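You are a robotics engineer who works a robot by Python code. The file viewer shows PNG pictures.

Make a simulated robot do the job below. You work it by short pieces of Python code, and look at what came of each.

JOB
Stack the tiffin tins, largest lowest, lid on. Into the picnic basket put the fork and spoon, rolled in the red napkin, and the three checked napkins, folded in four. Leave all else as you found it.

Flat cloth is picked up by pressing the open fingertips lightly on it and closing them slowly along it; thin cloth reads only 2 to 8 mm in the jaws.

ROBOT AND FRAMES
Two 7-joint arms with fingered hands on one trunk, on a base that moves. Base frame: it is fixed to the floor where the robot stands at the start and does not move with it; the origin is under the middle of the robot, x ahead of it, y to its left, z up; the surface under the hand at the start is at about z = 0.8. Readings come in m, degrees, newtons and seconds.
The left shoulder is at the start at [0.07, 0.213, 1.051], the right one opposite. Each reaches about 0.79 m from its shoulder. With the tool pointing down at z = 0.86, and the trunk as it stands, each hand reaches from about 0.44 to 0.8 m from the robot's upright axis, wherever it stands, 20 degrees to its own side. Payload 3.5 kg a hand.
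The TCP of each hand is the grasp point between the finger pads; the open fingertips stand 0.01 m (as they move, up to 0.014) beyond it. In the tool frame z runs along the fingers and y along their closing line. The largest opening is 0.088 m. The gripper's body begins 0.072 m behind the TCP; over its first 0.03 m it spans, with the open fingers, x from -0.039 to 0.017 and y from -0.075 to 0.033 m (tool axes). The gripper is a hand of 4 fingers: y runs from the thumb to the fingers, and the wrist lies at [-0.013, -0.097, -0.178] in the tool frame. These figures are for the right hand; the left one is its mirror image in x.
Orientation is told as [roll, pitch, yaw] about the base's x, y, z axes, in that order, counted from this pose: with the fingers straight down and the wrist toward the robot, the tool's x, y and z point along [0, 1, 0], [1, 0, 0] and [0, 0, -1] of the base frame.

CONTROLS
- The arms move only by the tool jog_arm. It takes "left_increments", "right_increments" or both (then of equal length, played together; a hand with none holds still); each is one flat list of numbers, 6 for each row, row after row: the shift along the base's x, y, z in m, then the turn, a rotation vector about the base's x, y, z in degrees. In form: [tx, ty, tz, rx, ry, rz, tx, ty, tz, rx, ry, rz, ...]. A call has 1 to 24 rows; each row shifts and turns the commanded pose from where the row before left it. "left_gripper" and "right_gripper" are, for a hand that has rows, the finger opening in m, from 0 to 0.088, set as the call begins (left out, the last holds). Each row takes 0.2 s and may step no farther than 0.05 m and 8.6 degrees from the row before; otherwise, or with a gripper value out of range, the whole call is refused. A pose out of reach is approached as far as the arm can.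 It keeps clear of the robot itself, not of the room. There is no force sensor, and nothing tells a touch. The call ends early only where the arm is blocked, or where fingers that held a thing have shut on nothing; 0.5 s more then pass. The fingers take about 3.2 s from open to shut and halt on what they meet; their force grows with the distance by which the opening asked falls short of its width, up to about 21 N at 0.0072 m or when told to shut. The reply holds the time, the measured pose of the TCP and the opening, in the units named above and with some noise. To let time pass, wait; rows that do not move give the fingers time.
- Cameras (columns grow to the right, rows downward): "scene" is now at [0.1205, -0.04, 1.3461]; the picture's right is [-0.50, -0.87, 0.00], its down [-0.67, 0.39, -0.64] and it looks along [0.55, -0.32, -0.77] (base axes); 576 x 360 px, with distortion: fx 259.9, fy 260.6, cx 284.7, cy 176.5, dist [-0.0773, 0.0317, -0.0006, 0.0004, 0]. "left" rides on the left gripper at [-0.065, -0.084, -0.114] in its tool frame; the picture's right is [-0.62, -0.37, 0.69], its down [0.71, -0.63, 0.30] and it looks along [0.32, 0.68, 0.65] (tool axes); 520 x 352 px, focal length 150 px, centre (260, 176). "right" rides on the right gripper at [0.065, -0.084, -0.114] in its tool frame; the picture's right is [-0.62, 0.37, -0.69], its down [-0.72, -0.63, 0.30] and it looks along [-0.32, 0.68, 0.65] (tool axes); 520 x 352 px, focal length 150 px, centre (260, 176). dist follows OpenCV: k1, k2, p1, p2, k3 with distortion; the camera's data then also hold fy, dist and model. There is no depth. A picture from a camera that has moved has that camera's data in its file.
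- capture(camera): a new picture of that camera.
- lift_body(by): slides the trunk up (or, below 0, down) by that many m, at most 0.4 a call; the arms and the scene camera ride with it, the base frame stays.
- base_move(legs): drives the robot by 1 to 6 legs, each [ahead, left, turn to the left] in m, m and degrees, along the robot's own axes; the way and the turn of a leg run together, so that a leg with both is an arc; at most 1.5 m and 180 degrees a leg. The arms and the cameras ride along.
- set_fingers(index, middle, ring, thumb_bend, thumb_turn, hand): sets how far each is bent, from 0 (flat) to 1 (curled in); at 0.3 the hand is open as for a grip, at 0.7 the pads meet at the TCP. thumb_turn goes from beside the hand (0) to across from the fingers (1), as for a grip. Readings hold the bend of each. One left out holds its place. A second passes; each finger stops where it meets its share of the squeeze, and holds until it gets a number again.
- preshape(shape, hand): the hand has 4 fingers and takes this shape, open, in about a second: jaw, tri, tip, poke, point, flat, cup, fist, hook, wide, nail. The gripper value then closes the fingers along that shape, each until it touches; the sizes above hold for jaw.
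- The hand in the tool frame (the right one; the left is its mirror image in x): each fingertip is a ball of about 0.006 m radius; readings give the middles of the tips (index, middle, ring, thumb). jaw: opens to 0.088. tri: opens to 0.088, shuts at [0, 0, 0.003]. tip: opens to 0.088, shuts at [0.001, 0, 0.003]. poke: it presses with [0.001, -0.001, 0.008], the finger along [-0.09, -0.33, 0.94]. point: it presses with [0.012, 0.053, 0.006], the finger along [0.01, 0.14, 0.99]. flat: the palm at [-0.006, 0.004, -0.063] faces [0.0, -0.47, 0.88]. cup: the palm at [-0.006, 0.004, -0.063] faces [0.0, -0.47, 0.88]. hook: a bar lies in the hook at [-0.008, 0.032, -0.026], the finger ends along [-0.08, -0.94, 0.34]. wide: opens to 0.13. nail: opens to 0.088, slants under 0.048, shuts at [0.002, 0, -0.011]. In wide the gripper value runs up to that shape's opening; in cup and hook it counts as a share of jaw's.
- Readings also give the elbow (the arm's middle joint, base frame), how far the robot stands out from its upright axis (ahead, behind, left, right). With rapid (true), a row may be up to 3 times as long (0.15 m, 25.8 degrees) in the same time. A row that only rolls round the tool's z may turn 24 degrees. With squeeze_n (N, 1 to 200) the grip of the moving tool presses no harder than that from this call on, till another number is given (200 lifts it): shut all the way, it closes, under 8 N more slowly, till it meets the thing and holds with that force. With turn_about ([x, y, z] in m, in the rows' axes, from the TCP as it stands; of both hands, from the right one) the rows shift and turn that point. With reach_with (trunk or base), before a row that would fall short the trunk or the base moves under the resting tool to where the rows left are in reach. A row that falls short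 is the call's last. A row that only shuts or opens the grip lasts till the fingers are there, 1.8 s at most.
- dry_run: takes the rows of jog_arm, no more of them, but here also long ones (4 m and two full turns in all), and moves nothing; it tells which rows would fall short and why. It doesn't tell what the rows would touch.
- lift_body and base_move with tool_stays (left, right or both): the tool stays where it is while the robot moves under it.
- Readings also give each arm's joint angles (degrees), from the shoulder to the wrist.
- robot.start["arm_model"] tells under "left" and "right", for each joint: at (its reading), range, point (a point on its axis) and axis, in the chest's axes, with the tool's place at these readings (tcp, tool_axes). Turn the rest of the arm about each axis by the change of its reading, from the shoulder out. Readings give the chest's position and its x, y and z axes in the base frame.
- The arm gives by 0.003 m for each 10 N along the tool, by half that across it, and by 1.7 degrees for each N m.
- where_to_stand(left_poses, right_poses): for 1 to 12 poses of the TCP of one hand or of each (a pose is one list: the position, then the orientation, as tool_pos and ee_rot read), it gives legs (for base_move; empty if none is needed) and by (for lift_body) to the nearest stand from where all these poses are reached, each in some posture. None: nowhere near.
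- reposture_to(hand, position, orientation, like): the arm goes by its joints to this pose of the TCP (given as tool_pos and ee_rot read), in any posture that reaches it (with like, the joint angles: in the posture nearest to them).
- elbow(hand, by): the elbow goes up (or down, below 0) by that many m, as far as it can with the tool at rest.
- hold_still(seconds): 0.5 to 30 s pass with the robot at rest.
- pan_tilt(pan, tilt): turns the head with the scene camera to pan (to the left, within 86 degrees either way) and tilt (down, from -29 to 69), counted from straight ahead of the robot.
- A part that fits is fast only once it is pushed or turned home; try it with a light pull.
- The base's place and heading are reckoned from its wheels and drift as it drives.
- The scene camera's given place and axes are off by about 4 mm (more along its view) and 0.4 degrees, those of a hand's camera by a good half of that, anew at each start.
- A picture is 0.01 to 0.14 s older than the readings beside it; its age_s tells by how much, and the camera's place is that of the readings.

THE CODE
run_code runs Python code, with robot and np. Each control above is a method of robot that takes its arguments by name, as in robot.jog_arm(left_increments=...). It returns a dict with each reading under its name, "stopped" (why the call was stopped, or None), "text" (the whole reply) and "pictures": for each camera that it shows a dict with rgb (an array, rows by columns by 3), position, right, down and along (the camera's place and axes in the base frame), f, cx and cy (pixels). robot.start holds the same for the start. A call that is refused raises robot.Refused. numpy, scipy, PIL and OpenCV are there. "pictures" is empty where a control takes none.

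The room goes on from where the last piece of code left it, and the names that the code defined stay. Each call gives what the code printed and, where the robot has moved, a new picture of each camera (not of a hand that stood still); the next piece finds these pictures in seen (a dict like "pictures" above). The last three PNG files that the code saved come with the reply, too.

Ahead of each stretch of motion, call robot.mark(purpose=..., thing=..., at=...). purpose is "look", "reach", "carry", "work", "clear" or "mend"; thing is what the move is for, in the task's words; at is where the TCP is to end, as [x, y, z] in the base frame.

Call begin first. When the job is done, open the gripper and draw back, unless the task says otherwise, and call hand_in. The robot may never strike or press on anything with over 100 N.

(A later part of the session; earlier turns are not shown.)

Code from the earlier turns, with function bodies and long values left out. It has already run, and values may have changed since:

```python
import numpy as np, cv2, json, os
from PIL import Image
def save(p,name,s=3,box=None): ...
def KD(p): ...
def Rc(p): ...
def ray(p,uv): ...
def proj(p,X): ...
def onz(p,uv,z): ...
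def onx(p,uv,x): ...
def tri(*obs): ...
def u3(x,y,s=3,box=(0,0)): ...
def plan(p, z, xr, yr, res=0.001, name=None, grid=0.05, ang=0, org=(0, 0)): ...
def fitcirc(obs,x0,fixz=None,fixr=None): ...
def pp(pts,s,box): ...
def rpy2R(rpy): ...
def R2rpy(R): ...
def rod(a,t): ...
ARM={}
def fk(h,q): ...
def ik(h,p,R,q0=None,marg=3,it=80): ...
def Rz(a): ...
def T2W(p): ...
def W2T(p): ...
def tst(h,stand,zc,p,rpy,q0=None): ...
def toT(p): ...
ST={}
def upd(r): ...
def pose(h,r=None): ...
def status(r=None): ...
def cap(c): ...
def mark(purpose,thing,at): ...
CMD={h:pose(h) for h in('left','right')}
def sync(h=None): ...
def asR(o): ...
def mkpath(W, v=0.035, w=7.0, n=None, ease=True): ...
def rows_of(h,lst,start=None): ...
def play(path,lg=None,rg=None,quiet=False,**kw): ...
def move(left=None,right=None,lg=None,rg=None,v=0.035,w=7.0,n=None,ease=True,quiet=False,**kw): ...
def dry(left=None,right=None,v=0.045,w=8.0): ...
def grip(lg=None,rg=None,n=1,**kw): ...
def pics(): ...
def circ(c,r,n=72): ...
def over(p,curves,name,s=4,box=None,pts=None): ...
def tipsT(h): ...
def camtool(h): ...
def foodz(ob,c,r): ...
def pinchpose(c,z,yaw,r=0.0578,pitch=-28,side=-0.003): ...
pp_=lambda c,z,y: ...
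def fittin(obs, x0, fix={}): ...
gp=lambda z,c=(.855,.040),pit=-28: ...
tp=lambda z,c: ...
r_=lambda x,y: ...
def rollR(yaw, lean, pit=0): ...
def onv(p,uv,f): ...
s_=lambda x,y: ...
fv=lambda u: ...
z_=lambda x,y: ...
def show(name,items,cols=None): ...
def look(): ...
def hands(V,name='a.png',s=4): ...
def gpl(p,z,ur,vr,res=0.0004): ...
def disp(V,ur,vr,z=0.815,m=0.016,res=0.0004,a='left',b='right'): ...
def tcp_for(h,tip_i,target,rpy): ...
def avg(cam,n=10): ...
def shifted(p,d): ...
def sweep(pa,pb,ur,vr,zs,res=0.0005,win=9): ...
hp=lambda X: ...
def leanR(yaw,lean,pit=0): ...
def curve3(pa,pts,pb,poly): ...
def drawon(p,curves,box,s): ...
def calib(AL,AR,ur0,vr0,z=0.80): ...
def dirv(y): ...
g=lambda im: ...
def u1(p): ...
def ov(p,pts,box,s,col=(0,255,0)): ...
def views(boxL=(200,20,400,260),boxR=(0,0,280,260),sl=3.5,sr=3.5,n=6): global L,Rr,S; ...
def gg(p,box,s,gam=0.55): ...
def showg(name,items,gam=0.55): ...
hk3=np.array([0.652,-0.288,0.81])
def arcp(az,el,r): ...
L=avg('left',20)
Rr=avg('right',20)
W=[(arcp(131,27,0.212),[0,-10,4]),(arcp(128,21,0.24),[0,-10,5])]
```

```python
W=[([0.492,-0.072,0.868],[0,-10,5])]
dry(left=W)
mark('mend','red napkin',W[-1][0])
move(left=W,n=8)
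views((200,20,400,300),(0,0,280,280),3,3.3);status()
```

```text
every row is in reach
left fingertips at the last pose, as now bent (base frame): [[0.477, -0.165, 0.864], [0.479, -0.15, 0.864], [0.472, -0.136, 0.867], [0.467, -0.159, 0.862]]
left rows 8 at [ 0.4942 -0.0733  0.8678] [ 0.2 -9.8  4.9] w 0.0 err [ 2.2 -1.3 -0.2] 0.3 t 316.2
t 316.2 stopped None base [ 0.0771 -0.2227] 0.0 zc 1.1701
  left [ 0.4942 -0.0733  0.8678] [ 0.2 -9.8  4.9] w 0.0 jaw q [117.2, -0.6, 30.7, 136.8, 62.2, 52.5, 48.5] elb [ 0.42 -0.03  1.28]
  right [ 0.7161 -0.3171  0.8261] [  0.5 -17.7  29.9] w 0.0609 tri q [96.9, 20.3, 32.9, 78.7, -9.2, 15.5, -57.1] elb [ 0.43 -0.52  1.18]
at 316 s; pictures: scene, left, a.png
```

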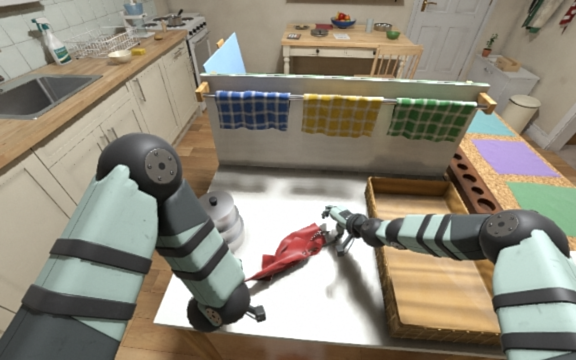

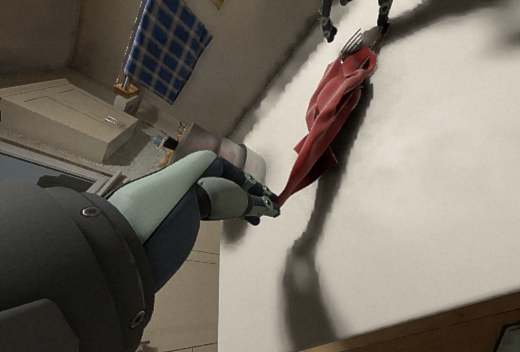

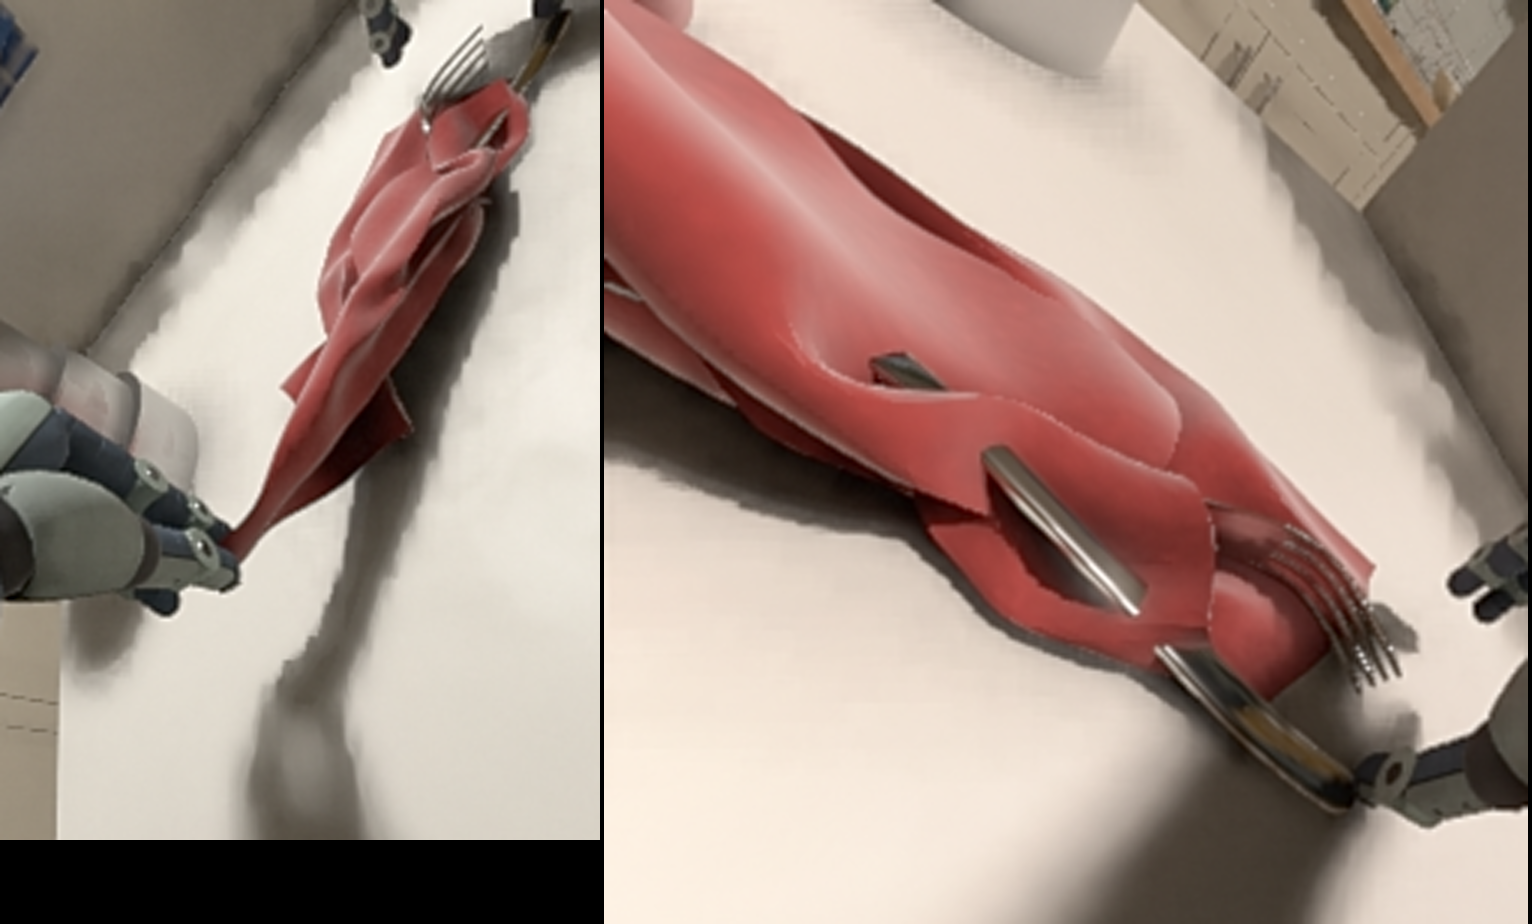

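```python
W=[([0.479,-0.051,0.868],[0,-10,5])]
dry(left=W)
mark('mend','red napkin',W[-1][0])
move(left=W,n=7)
views((200,0,420,300),(0,0,280,280),3,3.3);status()
```

```text
every row is in reach
left fingertips at the last pose, as now bent (base frame): [[0.468, -0.142, 0.864], [0.47, -0.127, 0.864], [0.463, -0.113, 0.867], [0.458, -0.136, 0.862]]
left rows 7 at [ 0.4801 -0.053   0.8675] [ 0.3 -9.8  5. ] w 0.0 err [ 1.1 -2.  -0.5] 0.4 t 319.4
t 319.4 stopped None base [ 0.0771 -0.2227] 0.0 zc 1.1701
  left [ 0.4801 -0.053   0.8675] [ 0.3 -9.8  5. ] w 0.0 jaw q [116.5, -0.3, 27.4, 140.4, 63.9, 56.7, 52.6] elb [ 0.42 -0.03  1.28]
  right [ 0.716  -0.3191  0.8236] [  0.3 -17.7  30. ] w 0.0605 tri q [96.6, 20.4, 32.7, 78.5, -9.5, 15.6, -57.5] elb [ 0.43 -0.52  1.18]
at 319 s; pictures: scene, left, a.png
```

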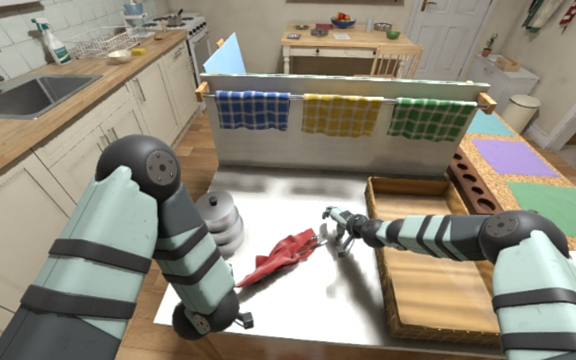

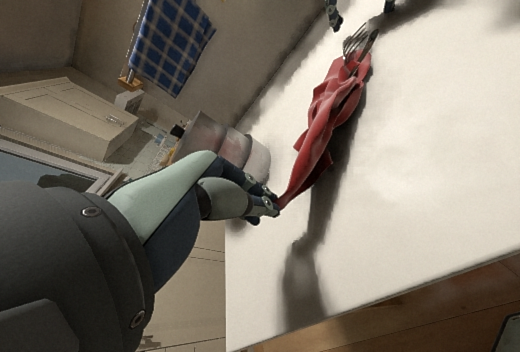

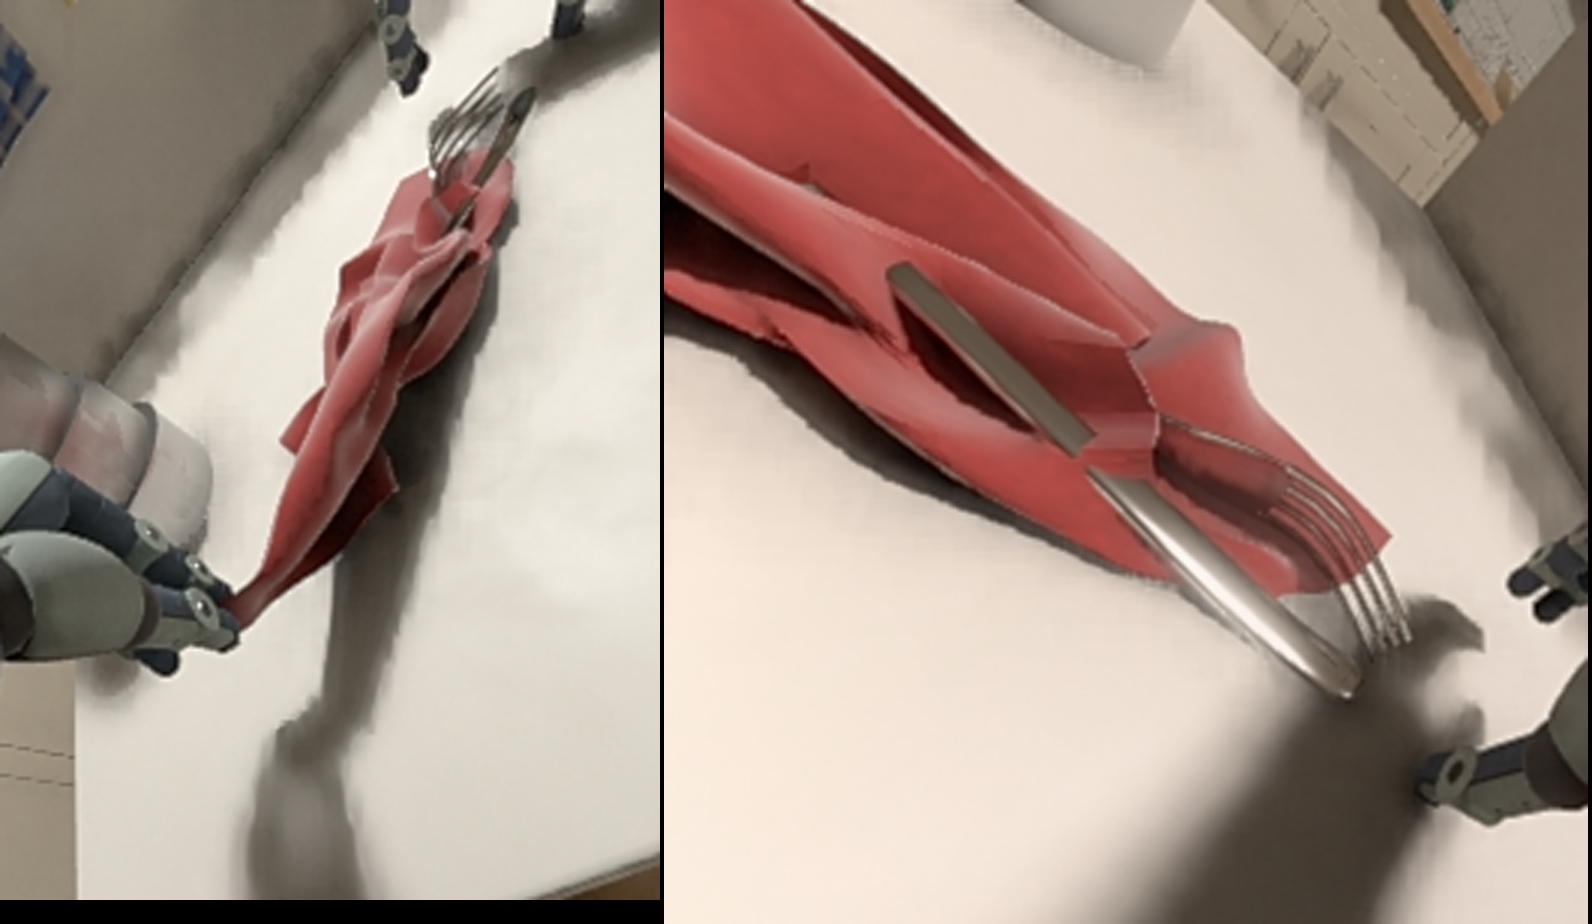

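```python
S=avg('scene',20);L=avg('left',20);Rr=avg('right',20)
showg('a.png',[(L,(320,10,400,110),9),(Rr,(50,60,250,240),6)],0.6)
showg('b.png',[(S,(270,215,350,275),14)],0.9)
```

```text
at 319 s; pictures: a.png, b.png
```

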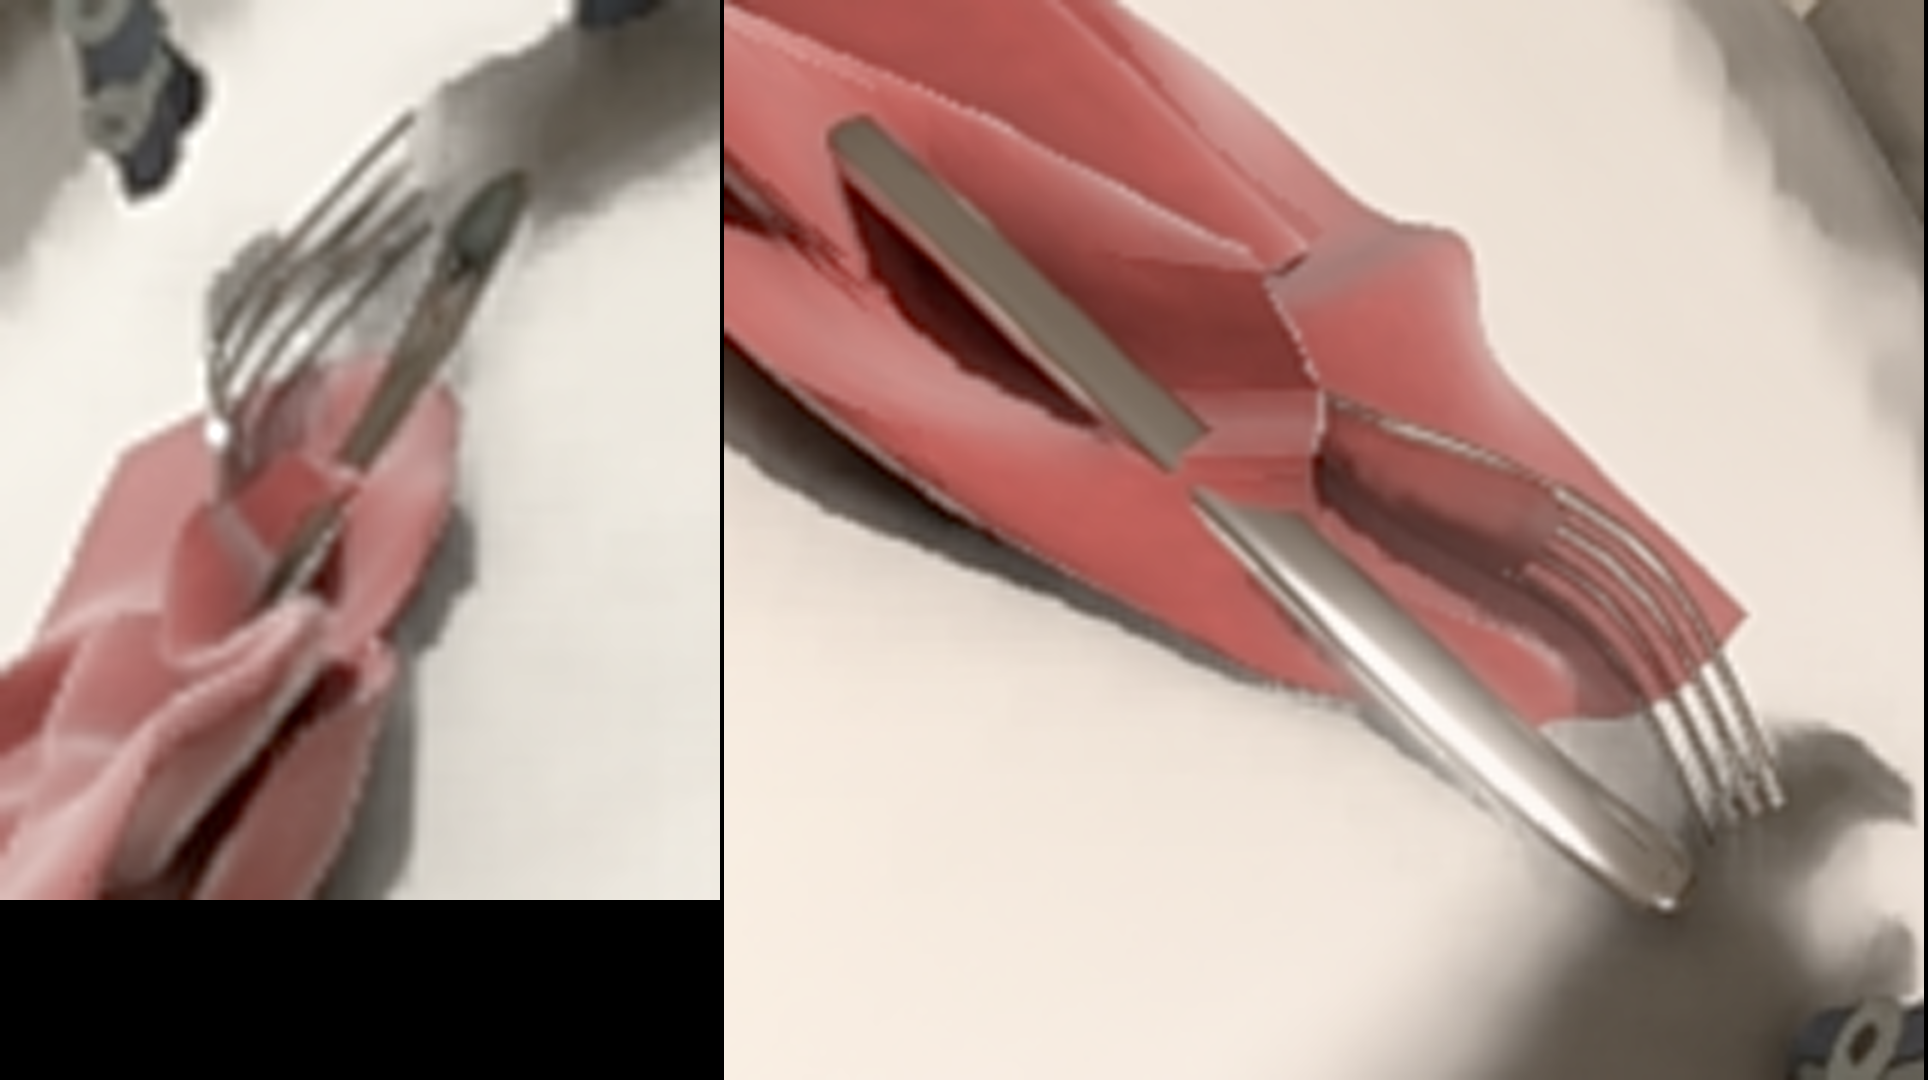

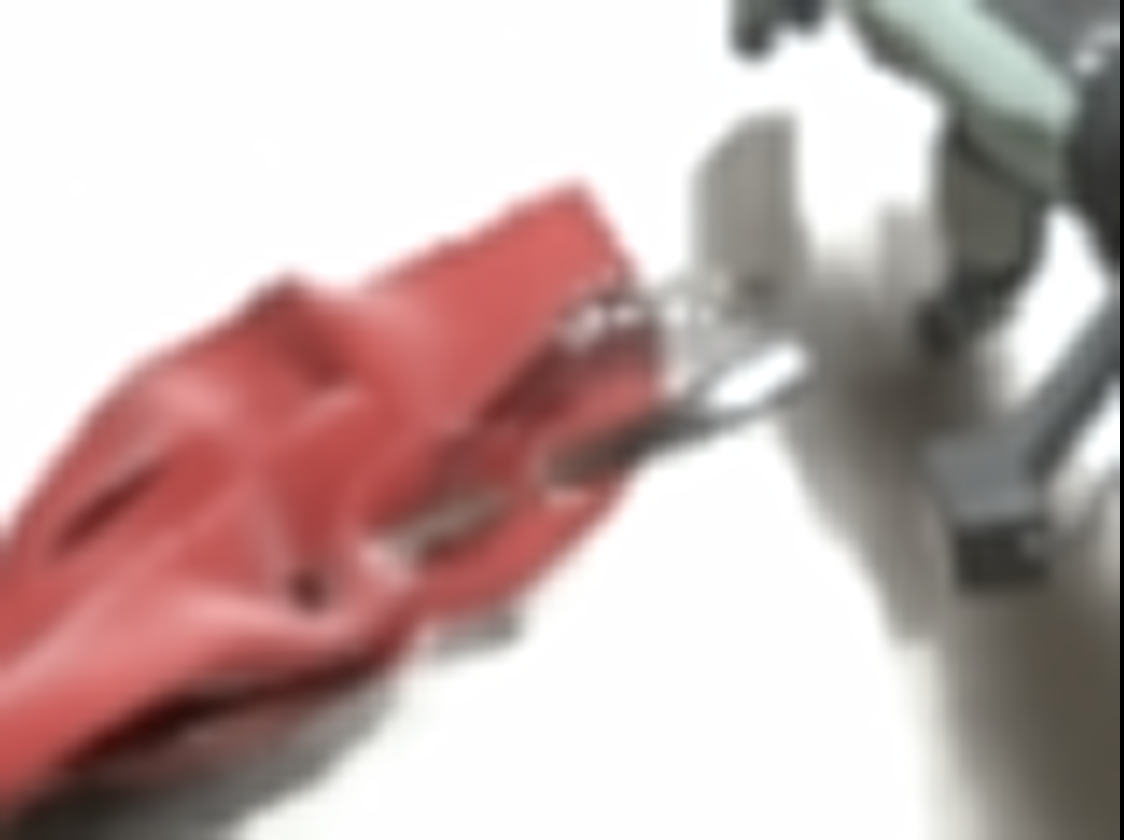

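```python
Ls=shifted(L,[0.010,-0.002,0])
def T3(*o): return tri(*[(p,(uv[0]-.5,uv[1]-.5)) for p,uv in o])
print('tip',T3((Ls,(377.8,29.4)),(Rr,(208.5,210))),T3((S,(327.5,240.4)),(Rr,(208.5,210))))
print('strand',T3((Ls,(358.9,62.4)),(Rr,(131.8,137.5))),T3((S,(308,249.5)),(Rr,(131.8,137.5))))
print('neck',T3((S,(297.5,254.6)),(Rr,(71,81.7))))
print('tine far',T3((Ls,(365.8,23.1)),(Rr,(225.7,193.3))),'near',T3((Ls,(367.8,34.7)),(Rr,(214.7,196.7))))
print('fork bend',T3((Ls,(344,58)),(Rr,(189,142))))
print(tipsT('right'))
im=plan(u1(S),0.812,(0.45,0.80),(-0.37,0.05),0.0004,None,grid=0.02);Image.fromarray(g(im)).save('c.png')
```

```text
tip (array([ 0.683 , -0.3057,  0.7978]), [0.0022, 0.0022]) (array([ 0.6761, -0.306 ,  0.808 ]), [0.0001, 0.0001])
strand (array([ 0.6375, -0.2437,  0.811 ]), [0.0023, 0.0023]) (array([ 0.6351, -0.2471,  0.8172]), [0.0011, 0.0011])
neck (array([ 0.6149, -0.2173,  0.82  ]), [0.0018, 0.0018])
tine far (array([ 0.6911, -0.2995,  0.817 ]), [0.0023, 0.0023]) near (array([ 0.6926, -0.2964,  0.8007]), [0.0032, 0.0032])
fork bend (array([ 0.6756, -0.2463,  0.8158]), [0.0042, 0.0042])
[[ 0.7427 -0.2947  0.832 ]
 [ 0.7509 -0.3073  0.8318]
 [ 0.7094 -0.3475  0.8655]
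 [ 0.6861 -0.3365  0.8097]]
at 319 s; pictures: c.png
```

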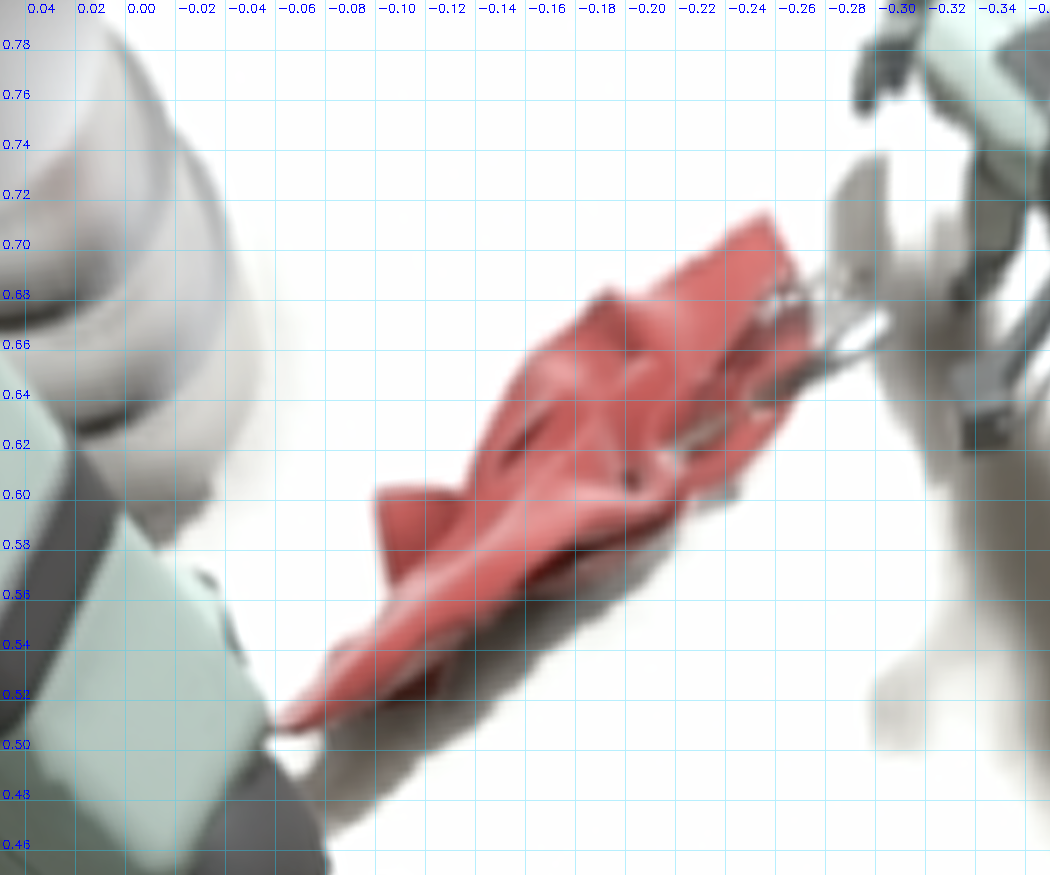

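```python
print({k:ST[k] for k in ST if 'chest' in k or 'shoulder' in k})
WL=[([0.51,-0.075,0.935],[0,-20,0]),([0.57,-0.115,1.0],[0,-35,-8]),([0.63,-0.15,1.04],[0,-48,-15])]
dry(left=WL)
dry(left=WL+[([0.69,-0.15,1.10],[0,-60,-20]),([0.70,-0.15,1.17],[0,-70,-20])])
for j in ARM['left']['joints'] if 'joints' in ARM['left'] else ARM['left']: print(j)
```

```text
{'chest position': [0.0398, -0.2347, 1.1701], 'chest axes': [[0.9839, -0.1786, -0.0032], [0.1786, 0.9839, 0.0007], [0.003, -0.0013, 1.0]]}
every row is in reach
left fingertips at the last pose, as now bent (base frame): [[0.598, -0.268, 1.04], [0.604, -0.254, 1.04], [0.603, -0.239, 1.038], [0.593, -0.26, 1.032]]
left hand would fall short: row 7 (row 7: the arm would meet the robot's body; short by 0.018 m and 3.0 degrees; another posture of the arm reaches the last pose; with reach_with the robot looks for a place from which the rows are in reach)
left fingertips at the last pose, as now bent (base frame): [[0.665, -0.28, 1.172], [0.673, -0.267, 1.173], [0.674, -0.253, 1.167], [0.665, -0.274, 1.162]]
at
rg
pt
ax
tcp
Rt
at 319 s; pictures: scene
```

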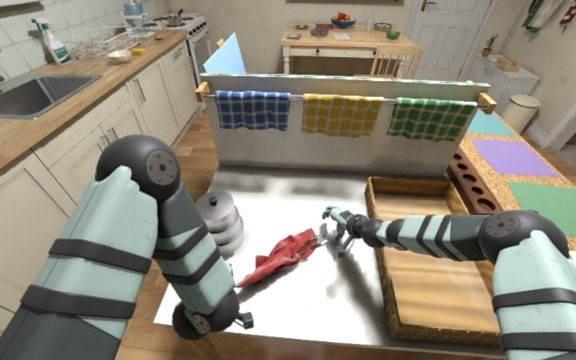

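```python
print(ARM['left']['rg'],ARM['right']['rg'],ARM['left']['pt'],sep='\n')
print(robot.start['chest position'] if 'chest position' in robot.start else [k for k in robot.start])
for last in ([([0.68,-0.15,1.09],[0,-40,-20]),([0.69,-0.15,1.15],[0,-45,-25])],[([0.68,-0.15,1.09],[10,-45,-30]),([0.69,-0.15,1.15],[20,-50,-45])],[([0.68,-0.15,1.09],[0,-55,-35]),([0.69,-0.15,1.15],[0,-60,-55])]):
    dry(left=WL+last)
```

```text
[[ -66.  170.]
 [ -23.  147.]
 [-147.  147.]
 [   2.  144.]
 [ -84.   84.]
 [-115.  115.]
 [-172.  172.]]
[[ -66.  170.]
 [ -23.  147.]
 [-147.  147.]
 [   2.  144.]
 [ -84.   84.]
 [-115.  115.]
 [-172.  172.]]
[[0.0673 0.1462 0.0002]
 [0.0673 0.2137 0.0002]
 [0.1052 0.2131 0.0802]
 [0.2149 0.1949 0.2566]
 [0.3588 0.0686 0.1413]
 [0.4135 0.066  0.0941]
 [0.4465 0.0664 0.0501]]
[0.0026, -0.0008, 1.0504]
left hand would fall short: row 7 (row 7: the arm would meet the robot's body; short by 0.038 m and 3.0 degrees; another posture of the arm reaches the last pose; with reach_with the robot looks for a place from which the rows are in reach)
left fingertips at the last pose, as now bent (base frame): [[0.656, -0.279, 1.15], [0.664, -0.267, 1.15], [0.665, -0.252, 1.148], [0.652, -0.271, 1.142]]
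left hand would fall short: row 7 (row 7: the arm would meet the robot's body; short by 0.039 m and 5.0 degrees; another posture of the arm reaches the last pose; with reach_with the robot looks for a place from which the rows are in reach)
left fingertips at the last pose, as now bent (base frame): [[0.655, -0.279, 1.15], [0.664, -0.268, 1.153], [0.667, -0.253, 1.153], [0.654, -0.27, 1.142]]
left hand would fall short: row 7 (row 7: the arm would meet the robot's body; short by 0.03 m and 7.0 degrees; another posture of the arm reaches the last pose; with reach_with the robot looks for a place from which the rows are in reach)
left fingertips at the last pose, as now bent (base frame): [[0.651, -0.279, 1.152], [0.665, -0.272, 1.152], [0.674, -0.261, 1.148], [0.653, -0.272, 1.142]]
at 319 s; pictures: scene
```

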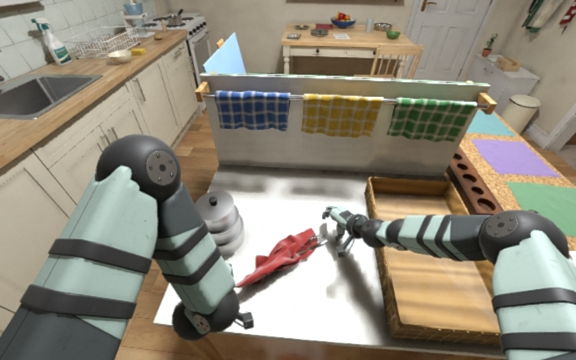

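```python
WR=[([0.718,-0.33,0.86],[0,-20,34]),([0.715,-0.34,0.89],[0,-25,42]),([0.71,-0.345,0.91],[0,-30,50])]
dry(left=WL,right=WR)
mark('mend','red napkin',WL[-1][0])
move(left=WL,right=WR,v=0.022,w=5)
views((120,60,440,352),(0,0,330,300),2.8,2.8);status()
```

```text
every row is in reach
left fingertips at the last pose, as now bent (base frame): [[0.598, -0.268, 1.04], [0.604, -0.254, 1.04], [0.603, -0.239, 1.038], [0.593, -0.26, 1.032]]
right fingertips at the last pose, as now bent (base frame): [[0.657, -0.438, 0.926], [0.667, -0.449, 0.926], [0.629, -0.499, 0.947], [0.613, -0.485, 0.89]]
left rows 13 at [ 0.6315 -0.152   1.0393] [ -0.2 -47.8 -14.8] w 0.0 err [ 1.5 -2.  -0.7] 0.2 t 322.8
right rows 13 at [ 0.7097 -0.3442  0.9098] [  0.3 -30.   49.8] w 0.0602 err [-0.3  0.8 -0.2] 0.3 t 322.8
t 322.8 stopped None base [ 0.0771 -0.2227] 0.0 zc 1.1696
  left [ 0.6315 -0.152   1.0393] [ -0.2 -47.8 -14.8] w 0.0 jaw q [139.9, -16.1, 12.2, 126.9, 16.3, 73.6, 20.2] elb [ 0.35 -0.1   1.37]
  right [ 0.7097 -0.3442  0.9098] [  0.3 -30.   49.8] w 0.0602 tri q [102.4, 31.7, 28.8, 79.0, -30.9, -6.7, -71.6] elb [ 0.4  -0.58  1.2 ]
at 323 s; pictures: scene, right, left, a.png
```

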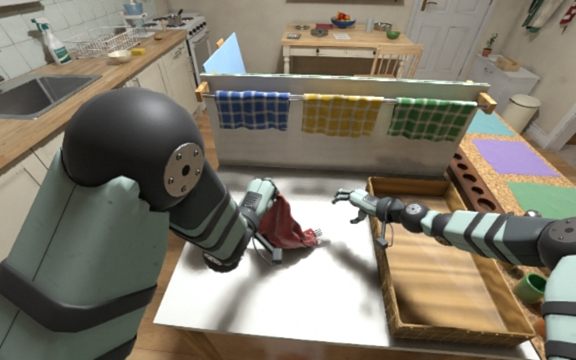

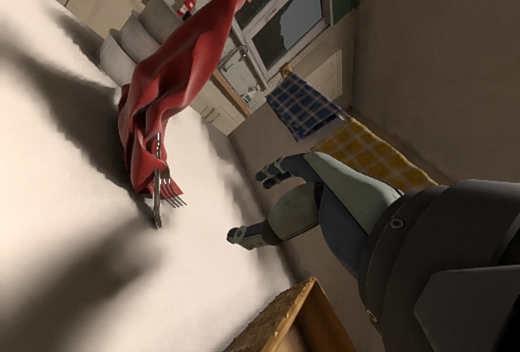

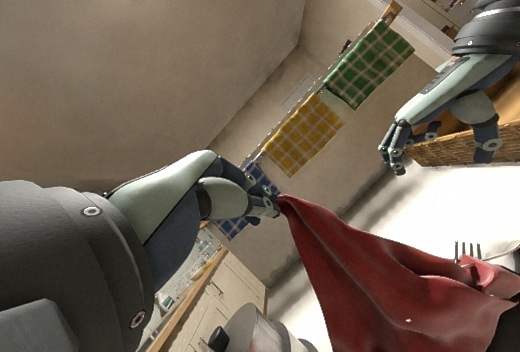

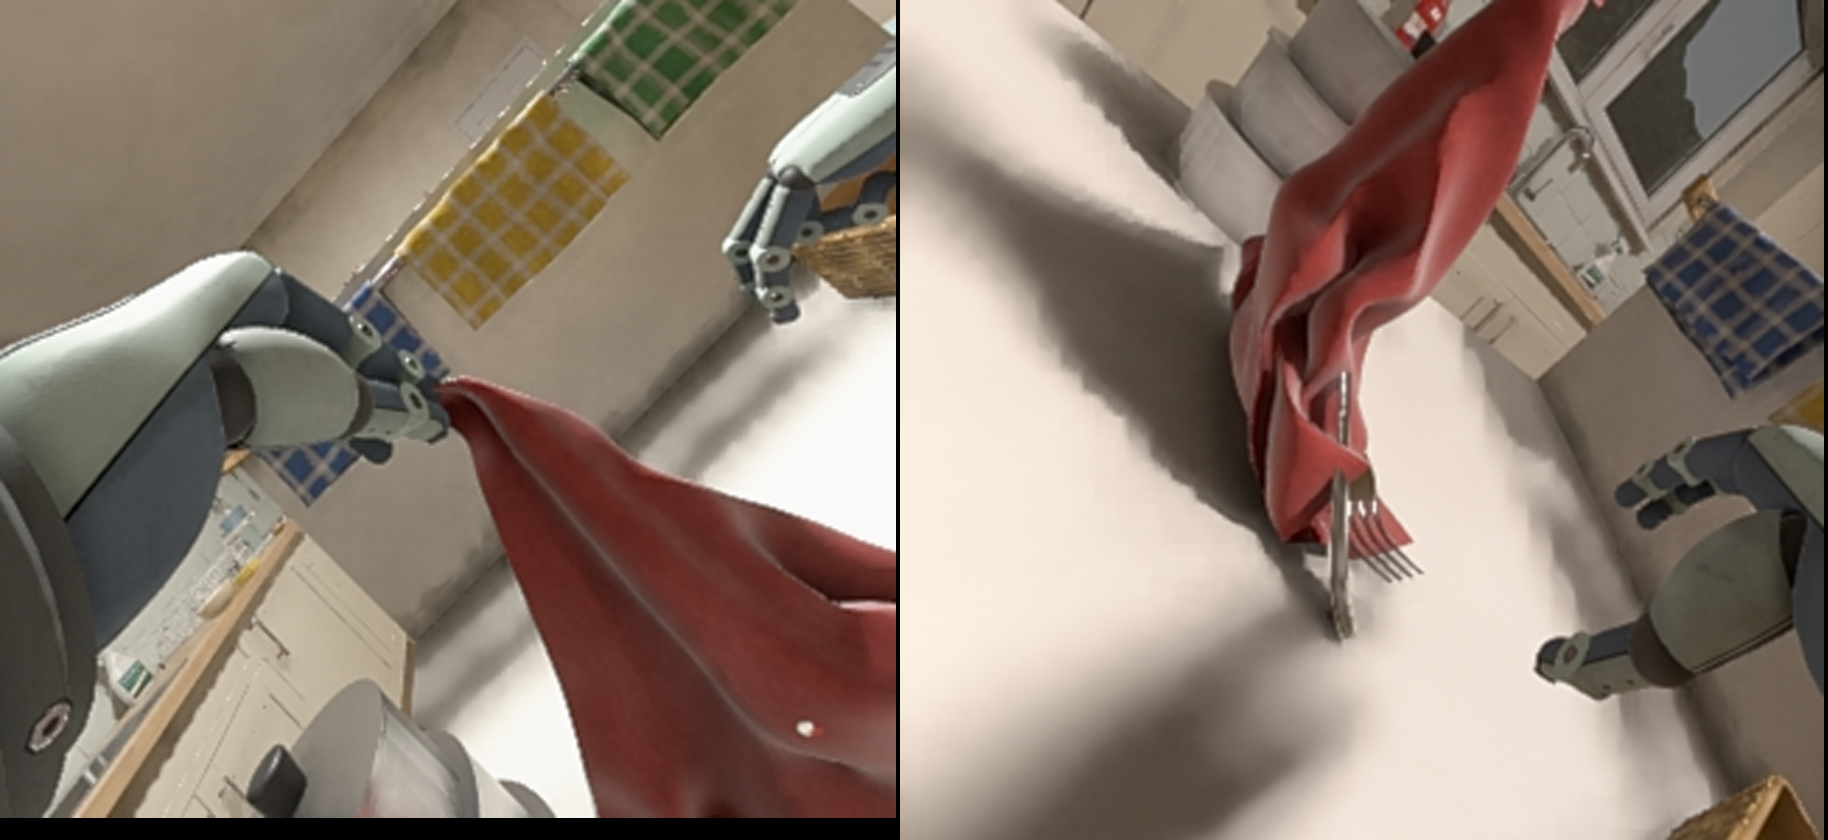

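```python
mark('mend','red napkin',CMD['left'][0])
r=upd(robot.elbow(hand='left',by=-0.16));print(r['text'][:300]);status()
S=avg('scene',16);L=avg('left',10);Rr=avg('right',16)
showg('a.png',[(S,(240,170,350,280),8),(Rr,(100,0,250,245),4.5)],0.6)
```

```text
clock: 325.7
left_tool_pos: [0.5946, -0.2613, 1.0395]
left_ee_rot: [0.2, -48.0, -25.4]
left_width: 0.0
left_shape: jaw
left_bend: [0.67, 0.7, 0.72, 0.18, 1.0]
left_fingertips: [[-0.0054, 0.0041, 0.0036], [0.0106, 0.0051, 0.0039], [0.0231, -0.0021, -0.0002], [0.0012, -0.0062, 0.0037]]
left_joint angl
t 325.7 stopped None base [ 0.077  -0.2226] 0.0 zc 1.1705
  left [ 0.6315 -0.1519  1.0395] [  0.2 -48.  -15.2] w 0.0 jaw q [102.1, 38.9, 46.8, 125.7, -48.0, 63.9, -107.0] elb [0.39 0.16 1.2 ]
  right [ 0.7088 -0.3442  0.91  ] [  0.3 -29.9  49.8] w 0.0602 tri q [102.3, 31.8, 28.7, 79.1, -31.0, -6.6, -71.7] elb [ 0.4  -0.58  1.2 ]
at 326 s; pictures: scene, a.png
```

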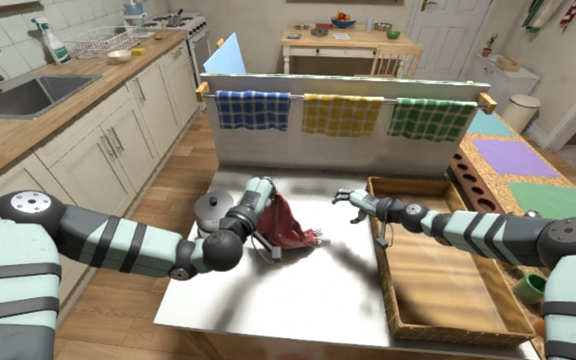

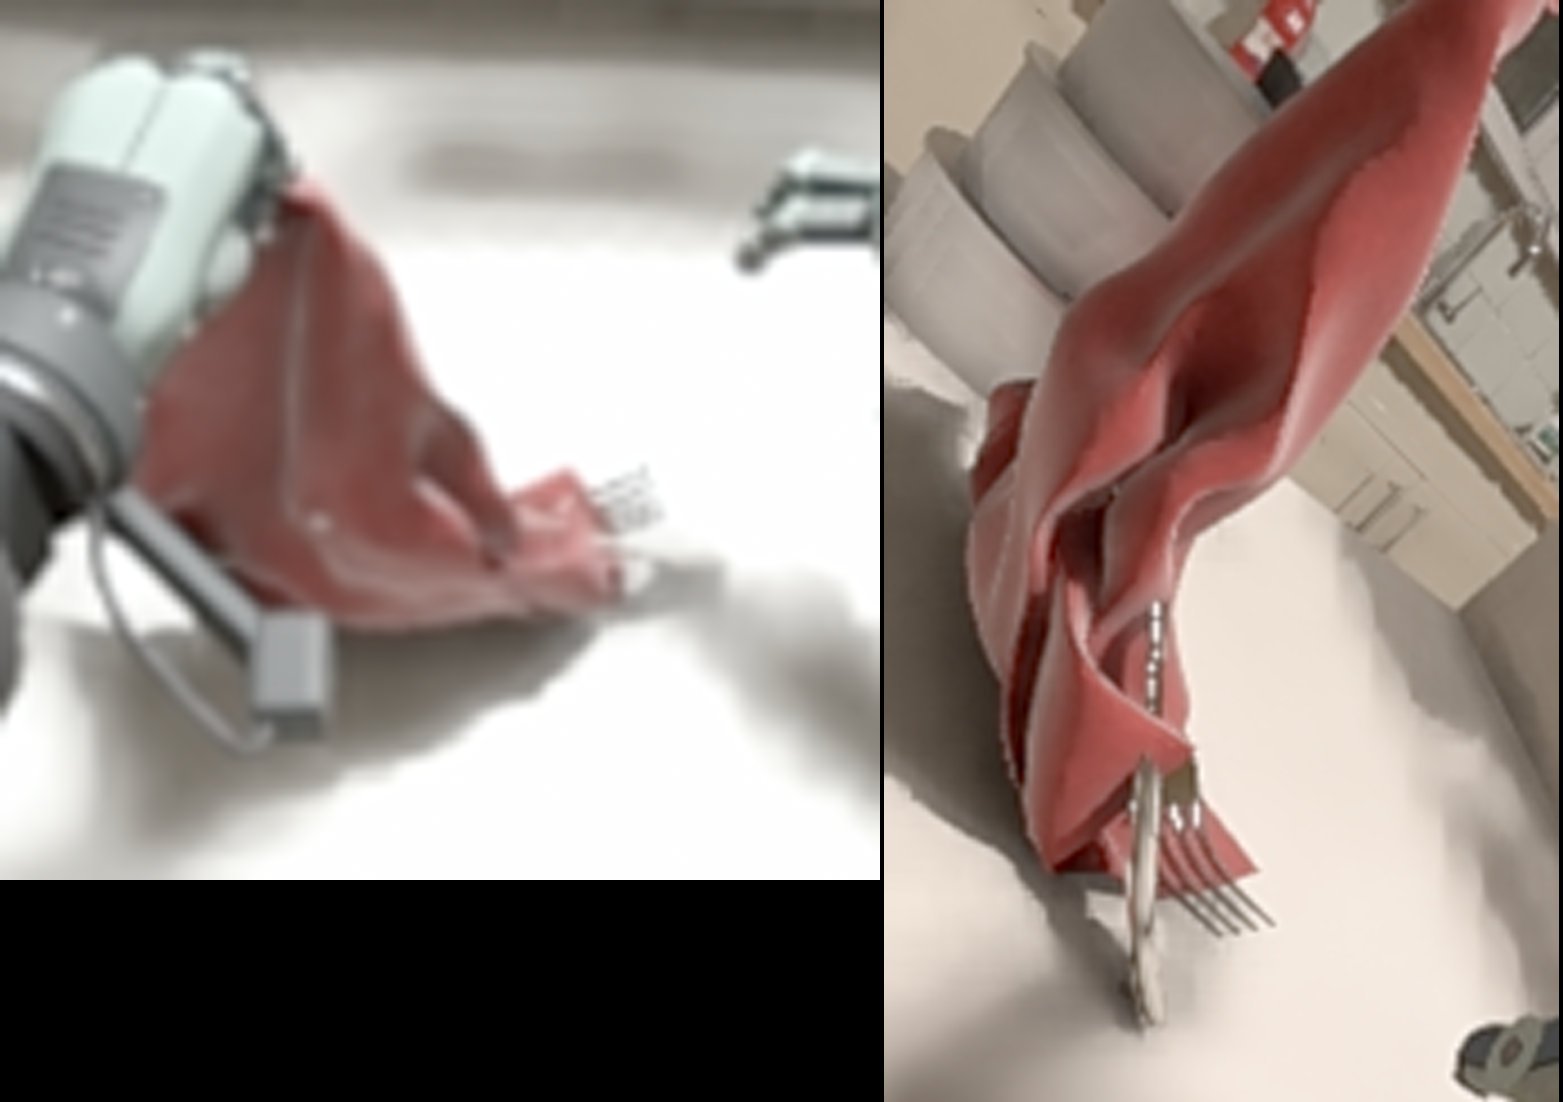

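```python
WL=[([0.635,-0.165,1.085],[0,-56,-18]),([0.63,-0.18,1.125],[0,-64,-20])]
dry(left=WL)
mark('mend','red napkin',WL[-1][0])
move(left=WL,v=0.014,w=5)
S=avg('scene',10);L=avg('left',6);Rr=avg('right',10)
showg('a.png',[(S,(240,140,360,280),7),(Rr,(60,0,290,245),4.5)],0.6);status()
```

```text
every row is in reach
left fingertips at the last pose, as now bent (base frame): [[0.591, -0.297, 1.126], [0.599, -0.285, 1.127], [0.6, -0.27, 1.123], [0.59, -0.29, 1.117]]
left rows 8 at [ 0.6312 -0.1809  1.1243] [ -0.1 -63.7 -19.7] w 0.0 err [ 1.2 -0.9 -0.7] 0.4 t 328.0
t 328.0 stopped None base [ 0.0771 -0.2227] 0.0 zc 1.1695
  left [ 0.6312 -0.1809  1.1243] [ -0.1 -63.7 -19.7] w 0.0 jaw q [100.2, 34.3, 50.1, 124.8, -73.7, 56.2, -130.5] elb [0.4  0.14 1.2 ]
  right [ 0.7088 -0.3441  0.91  ] [  0.3 -29.9  49.8] w 0.0602 tri q [102.5, 31.8, 28.7, 79.2, -30.9, -6.6, -71.7] elb [ 0.4  -0.58  1.2 ]
at 328 s; pictures: scene, left, a.png
```

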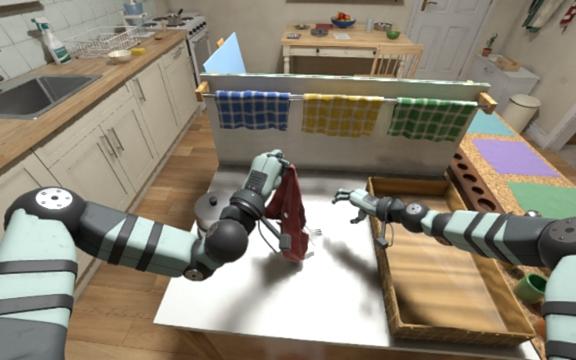

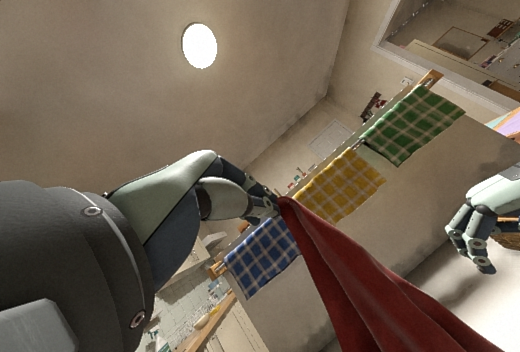

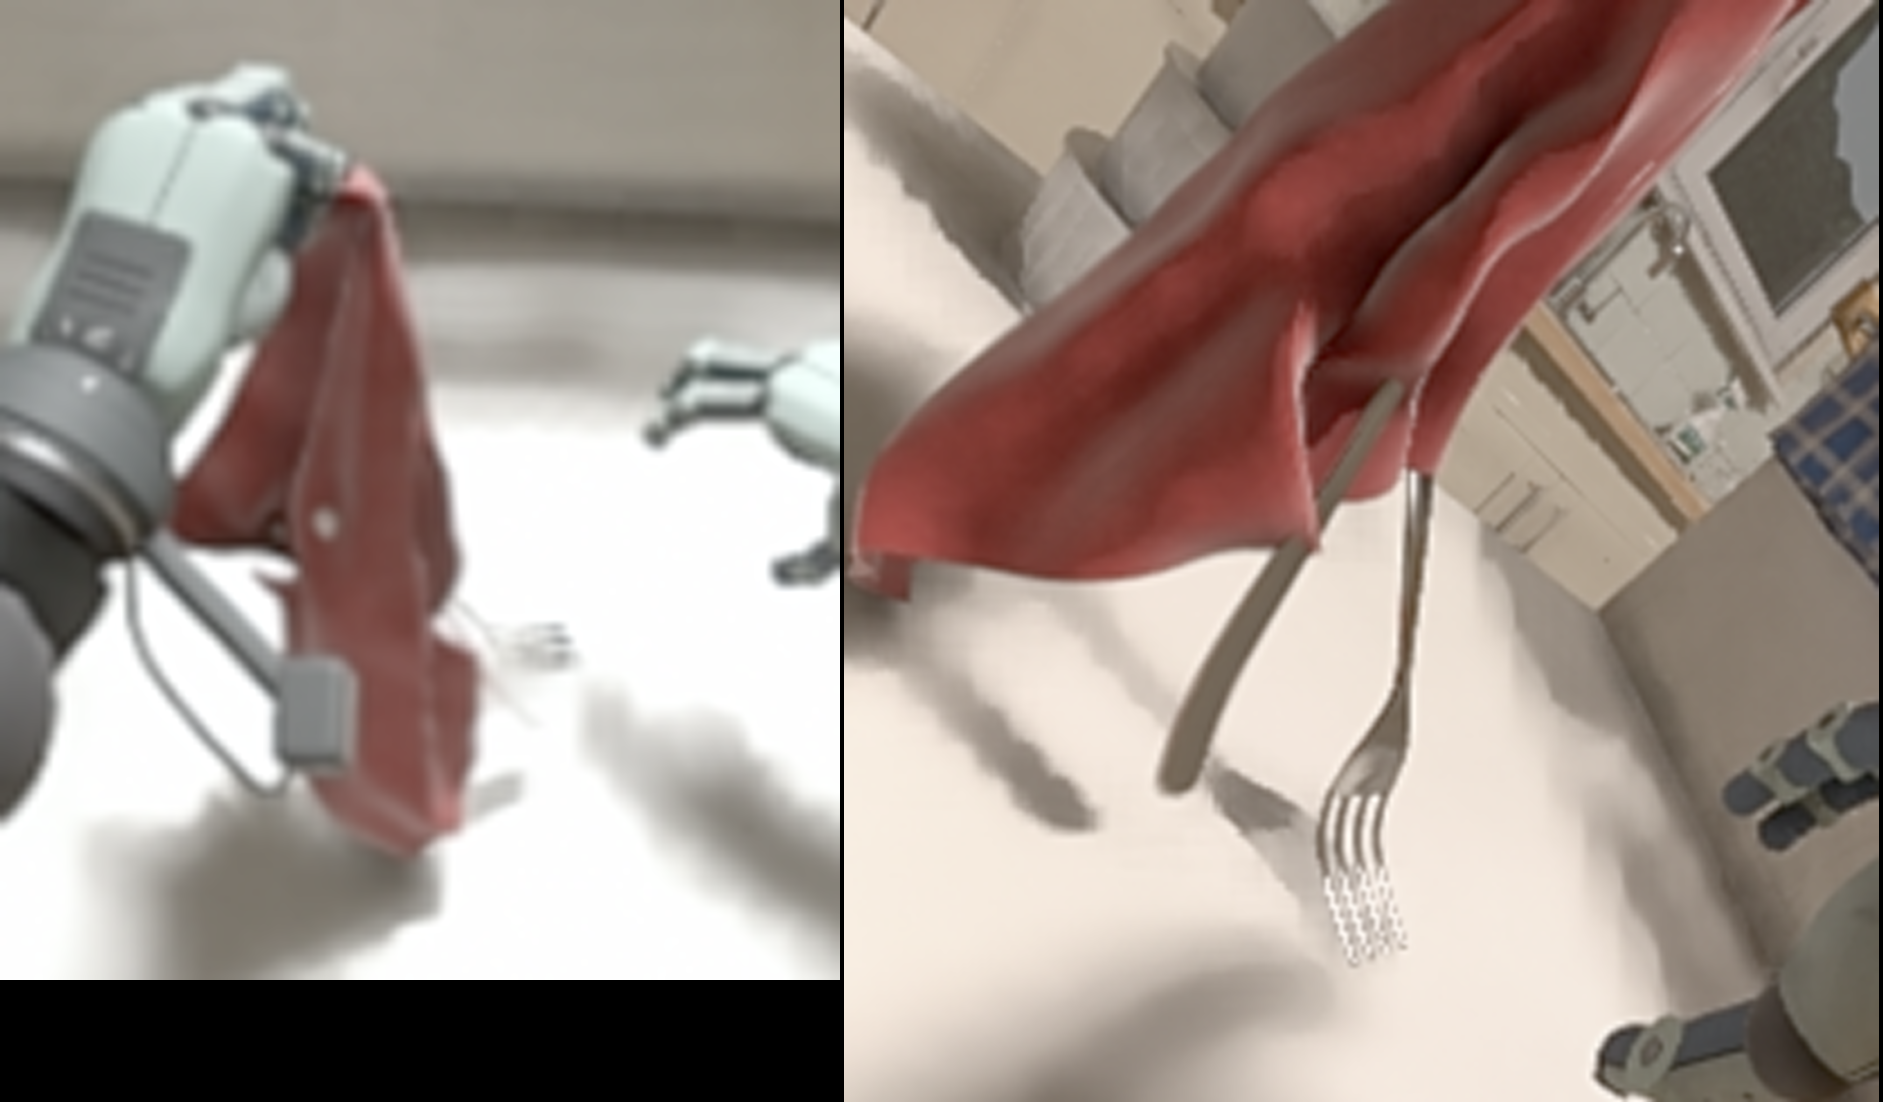

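```python
S=avg('scene',30);Rr=avg('right',20)
im=S['rgb'][215:270,285:335];im=(255*((im-130)/125).clip(0,1)**1.6).astype('u1')
a=cv2.resize(im,None,fx=18,fy=18,interpolation=cv2.INTER_CUBIC)
b=gg(Rr,(110,70,220,230),6,0.6)
H=max(a.shape[0],b.shape[0]);Image.fromarray(np.hstack([np.pad(i,((0,H-i.shape[0]),(0,4),(0,0))) for i in(a,b)])).save('a.png')
print(Rr['position'],S['position'])
```

```text
[ 0.5757 -0.4017  0.9686] [ 0.2167 -0.2163  1.4766]
at 328 s; pictures: a.png
```

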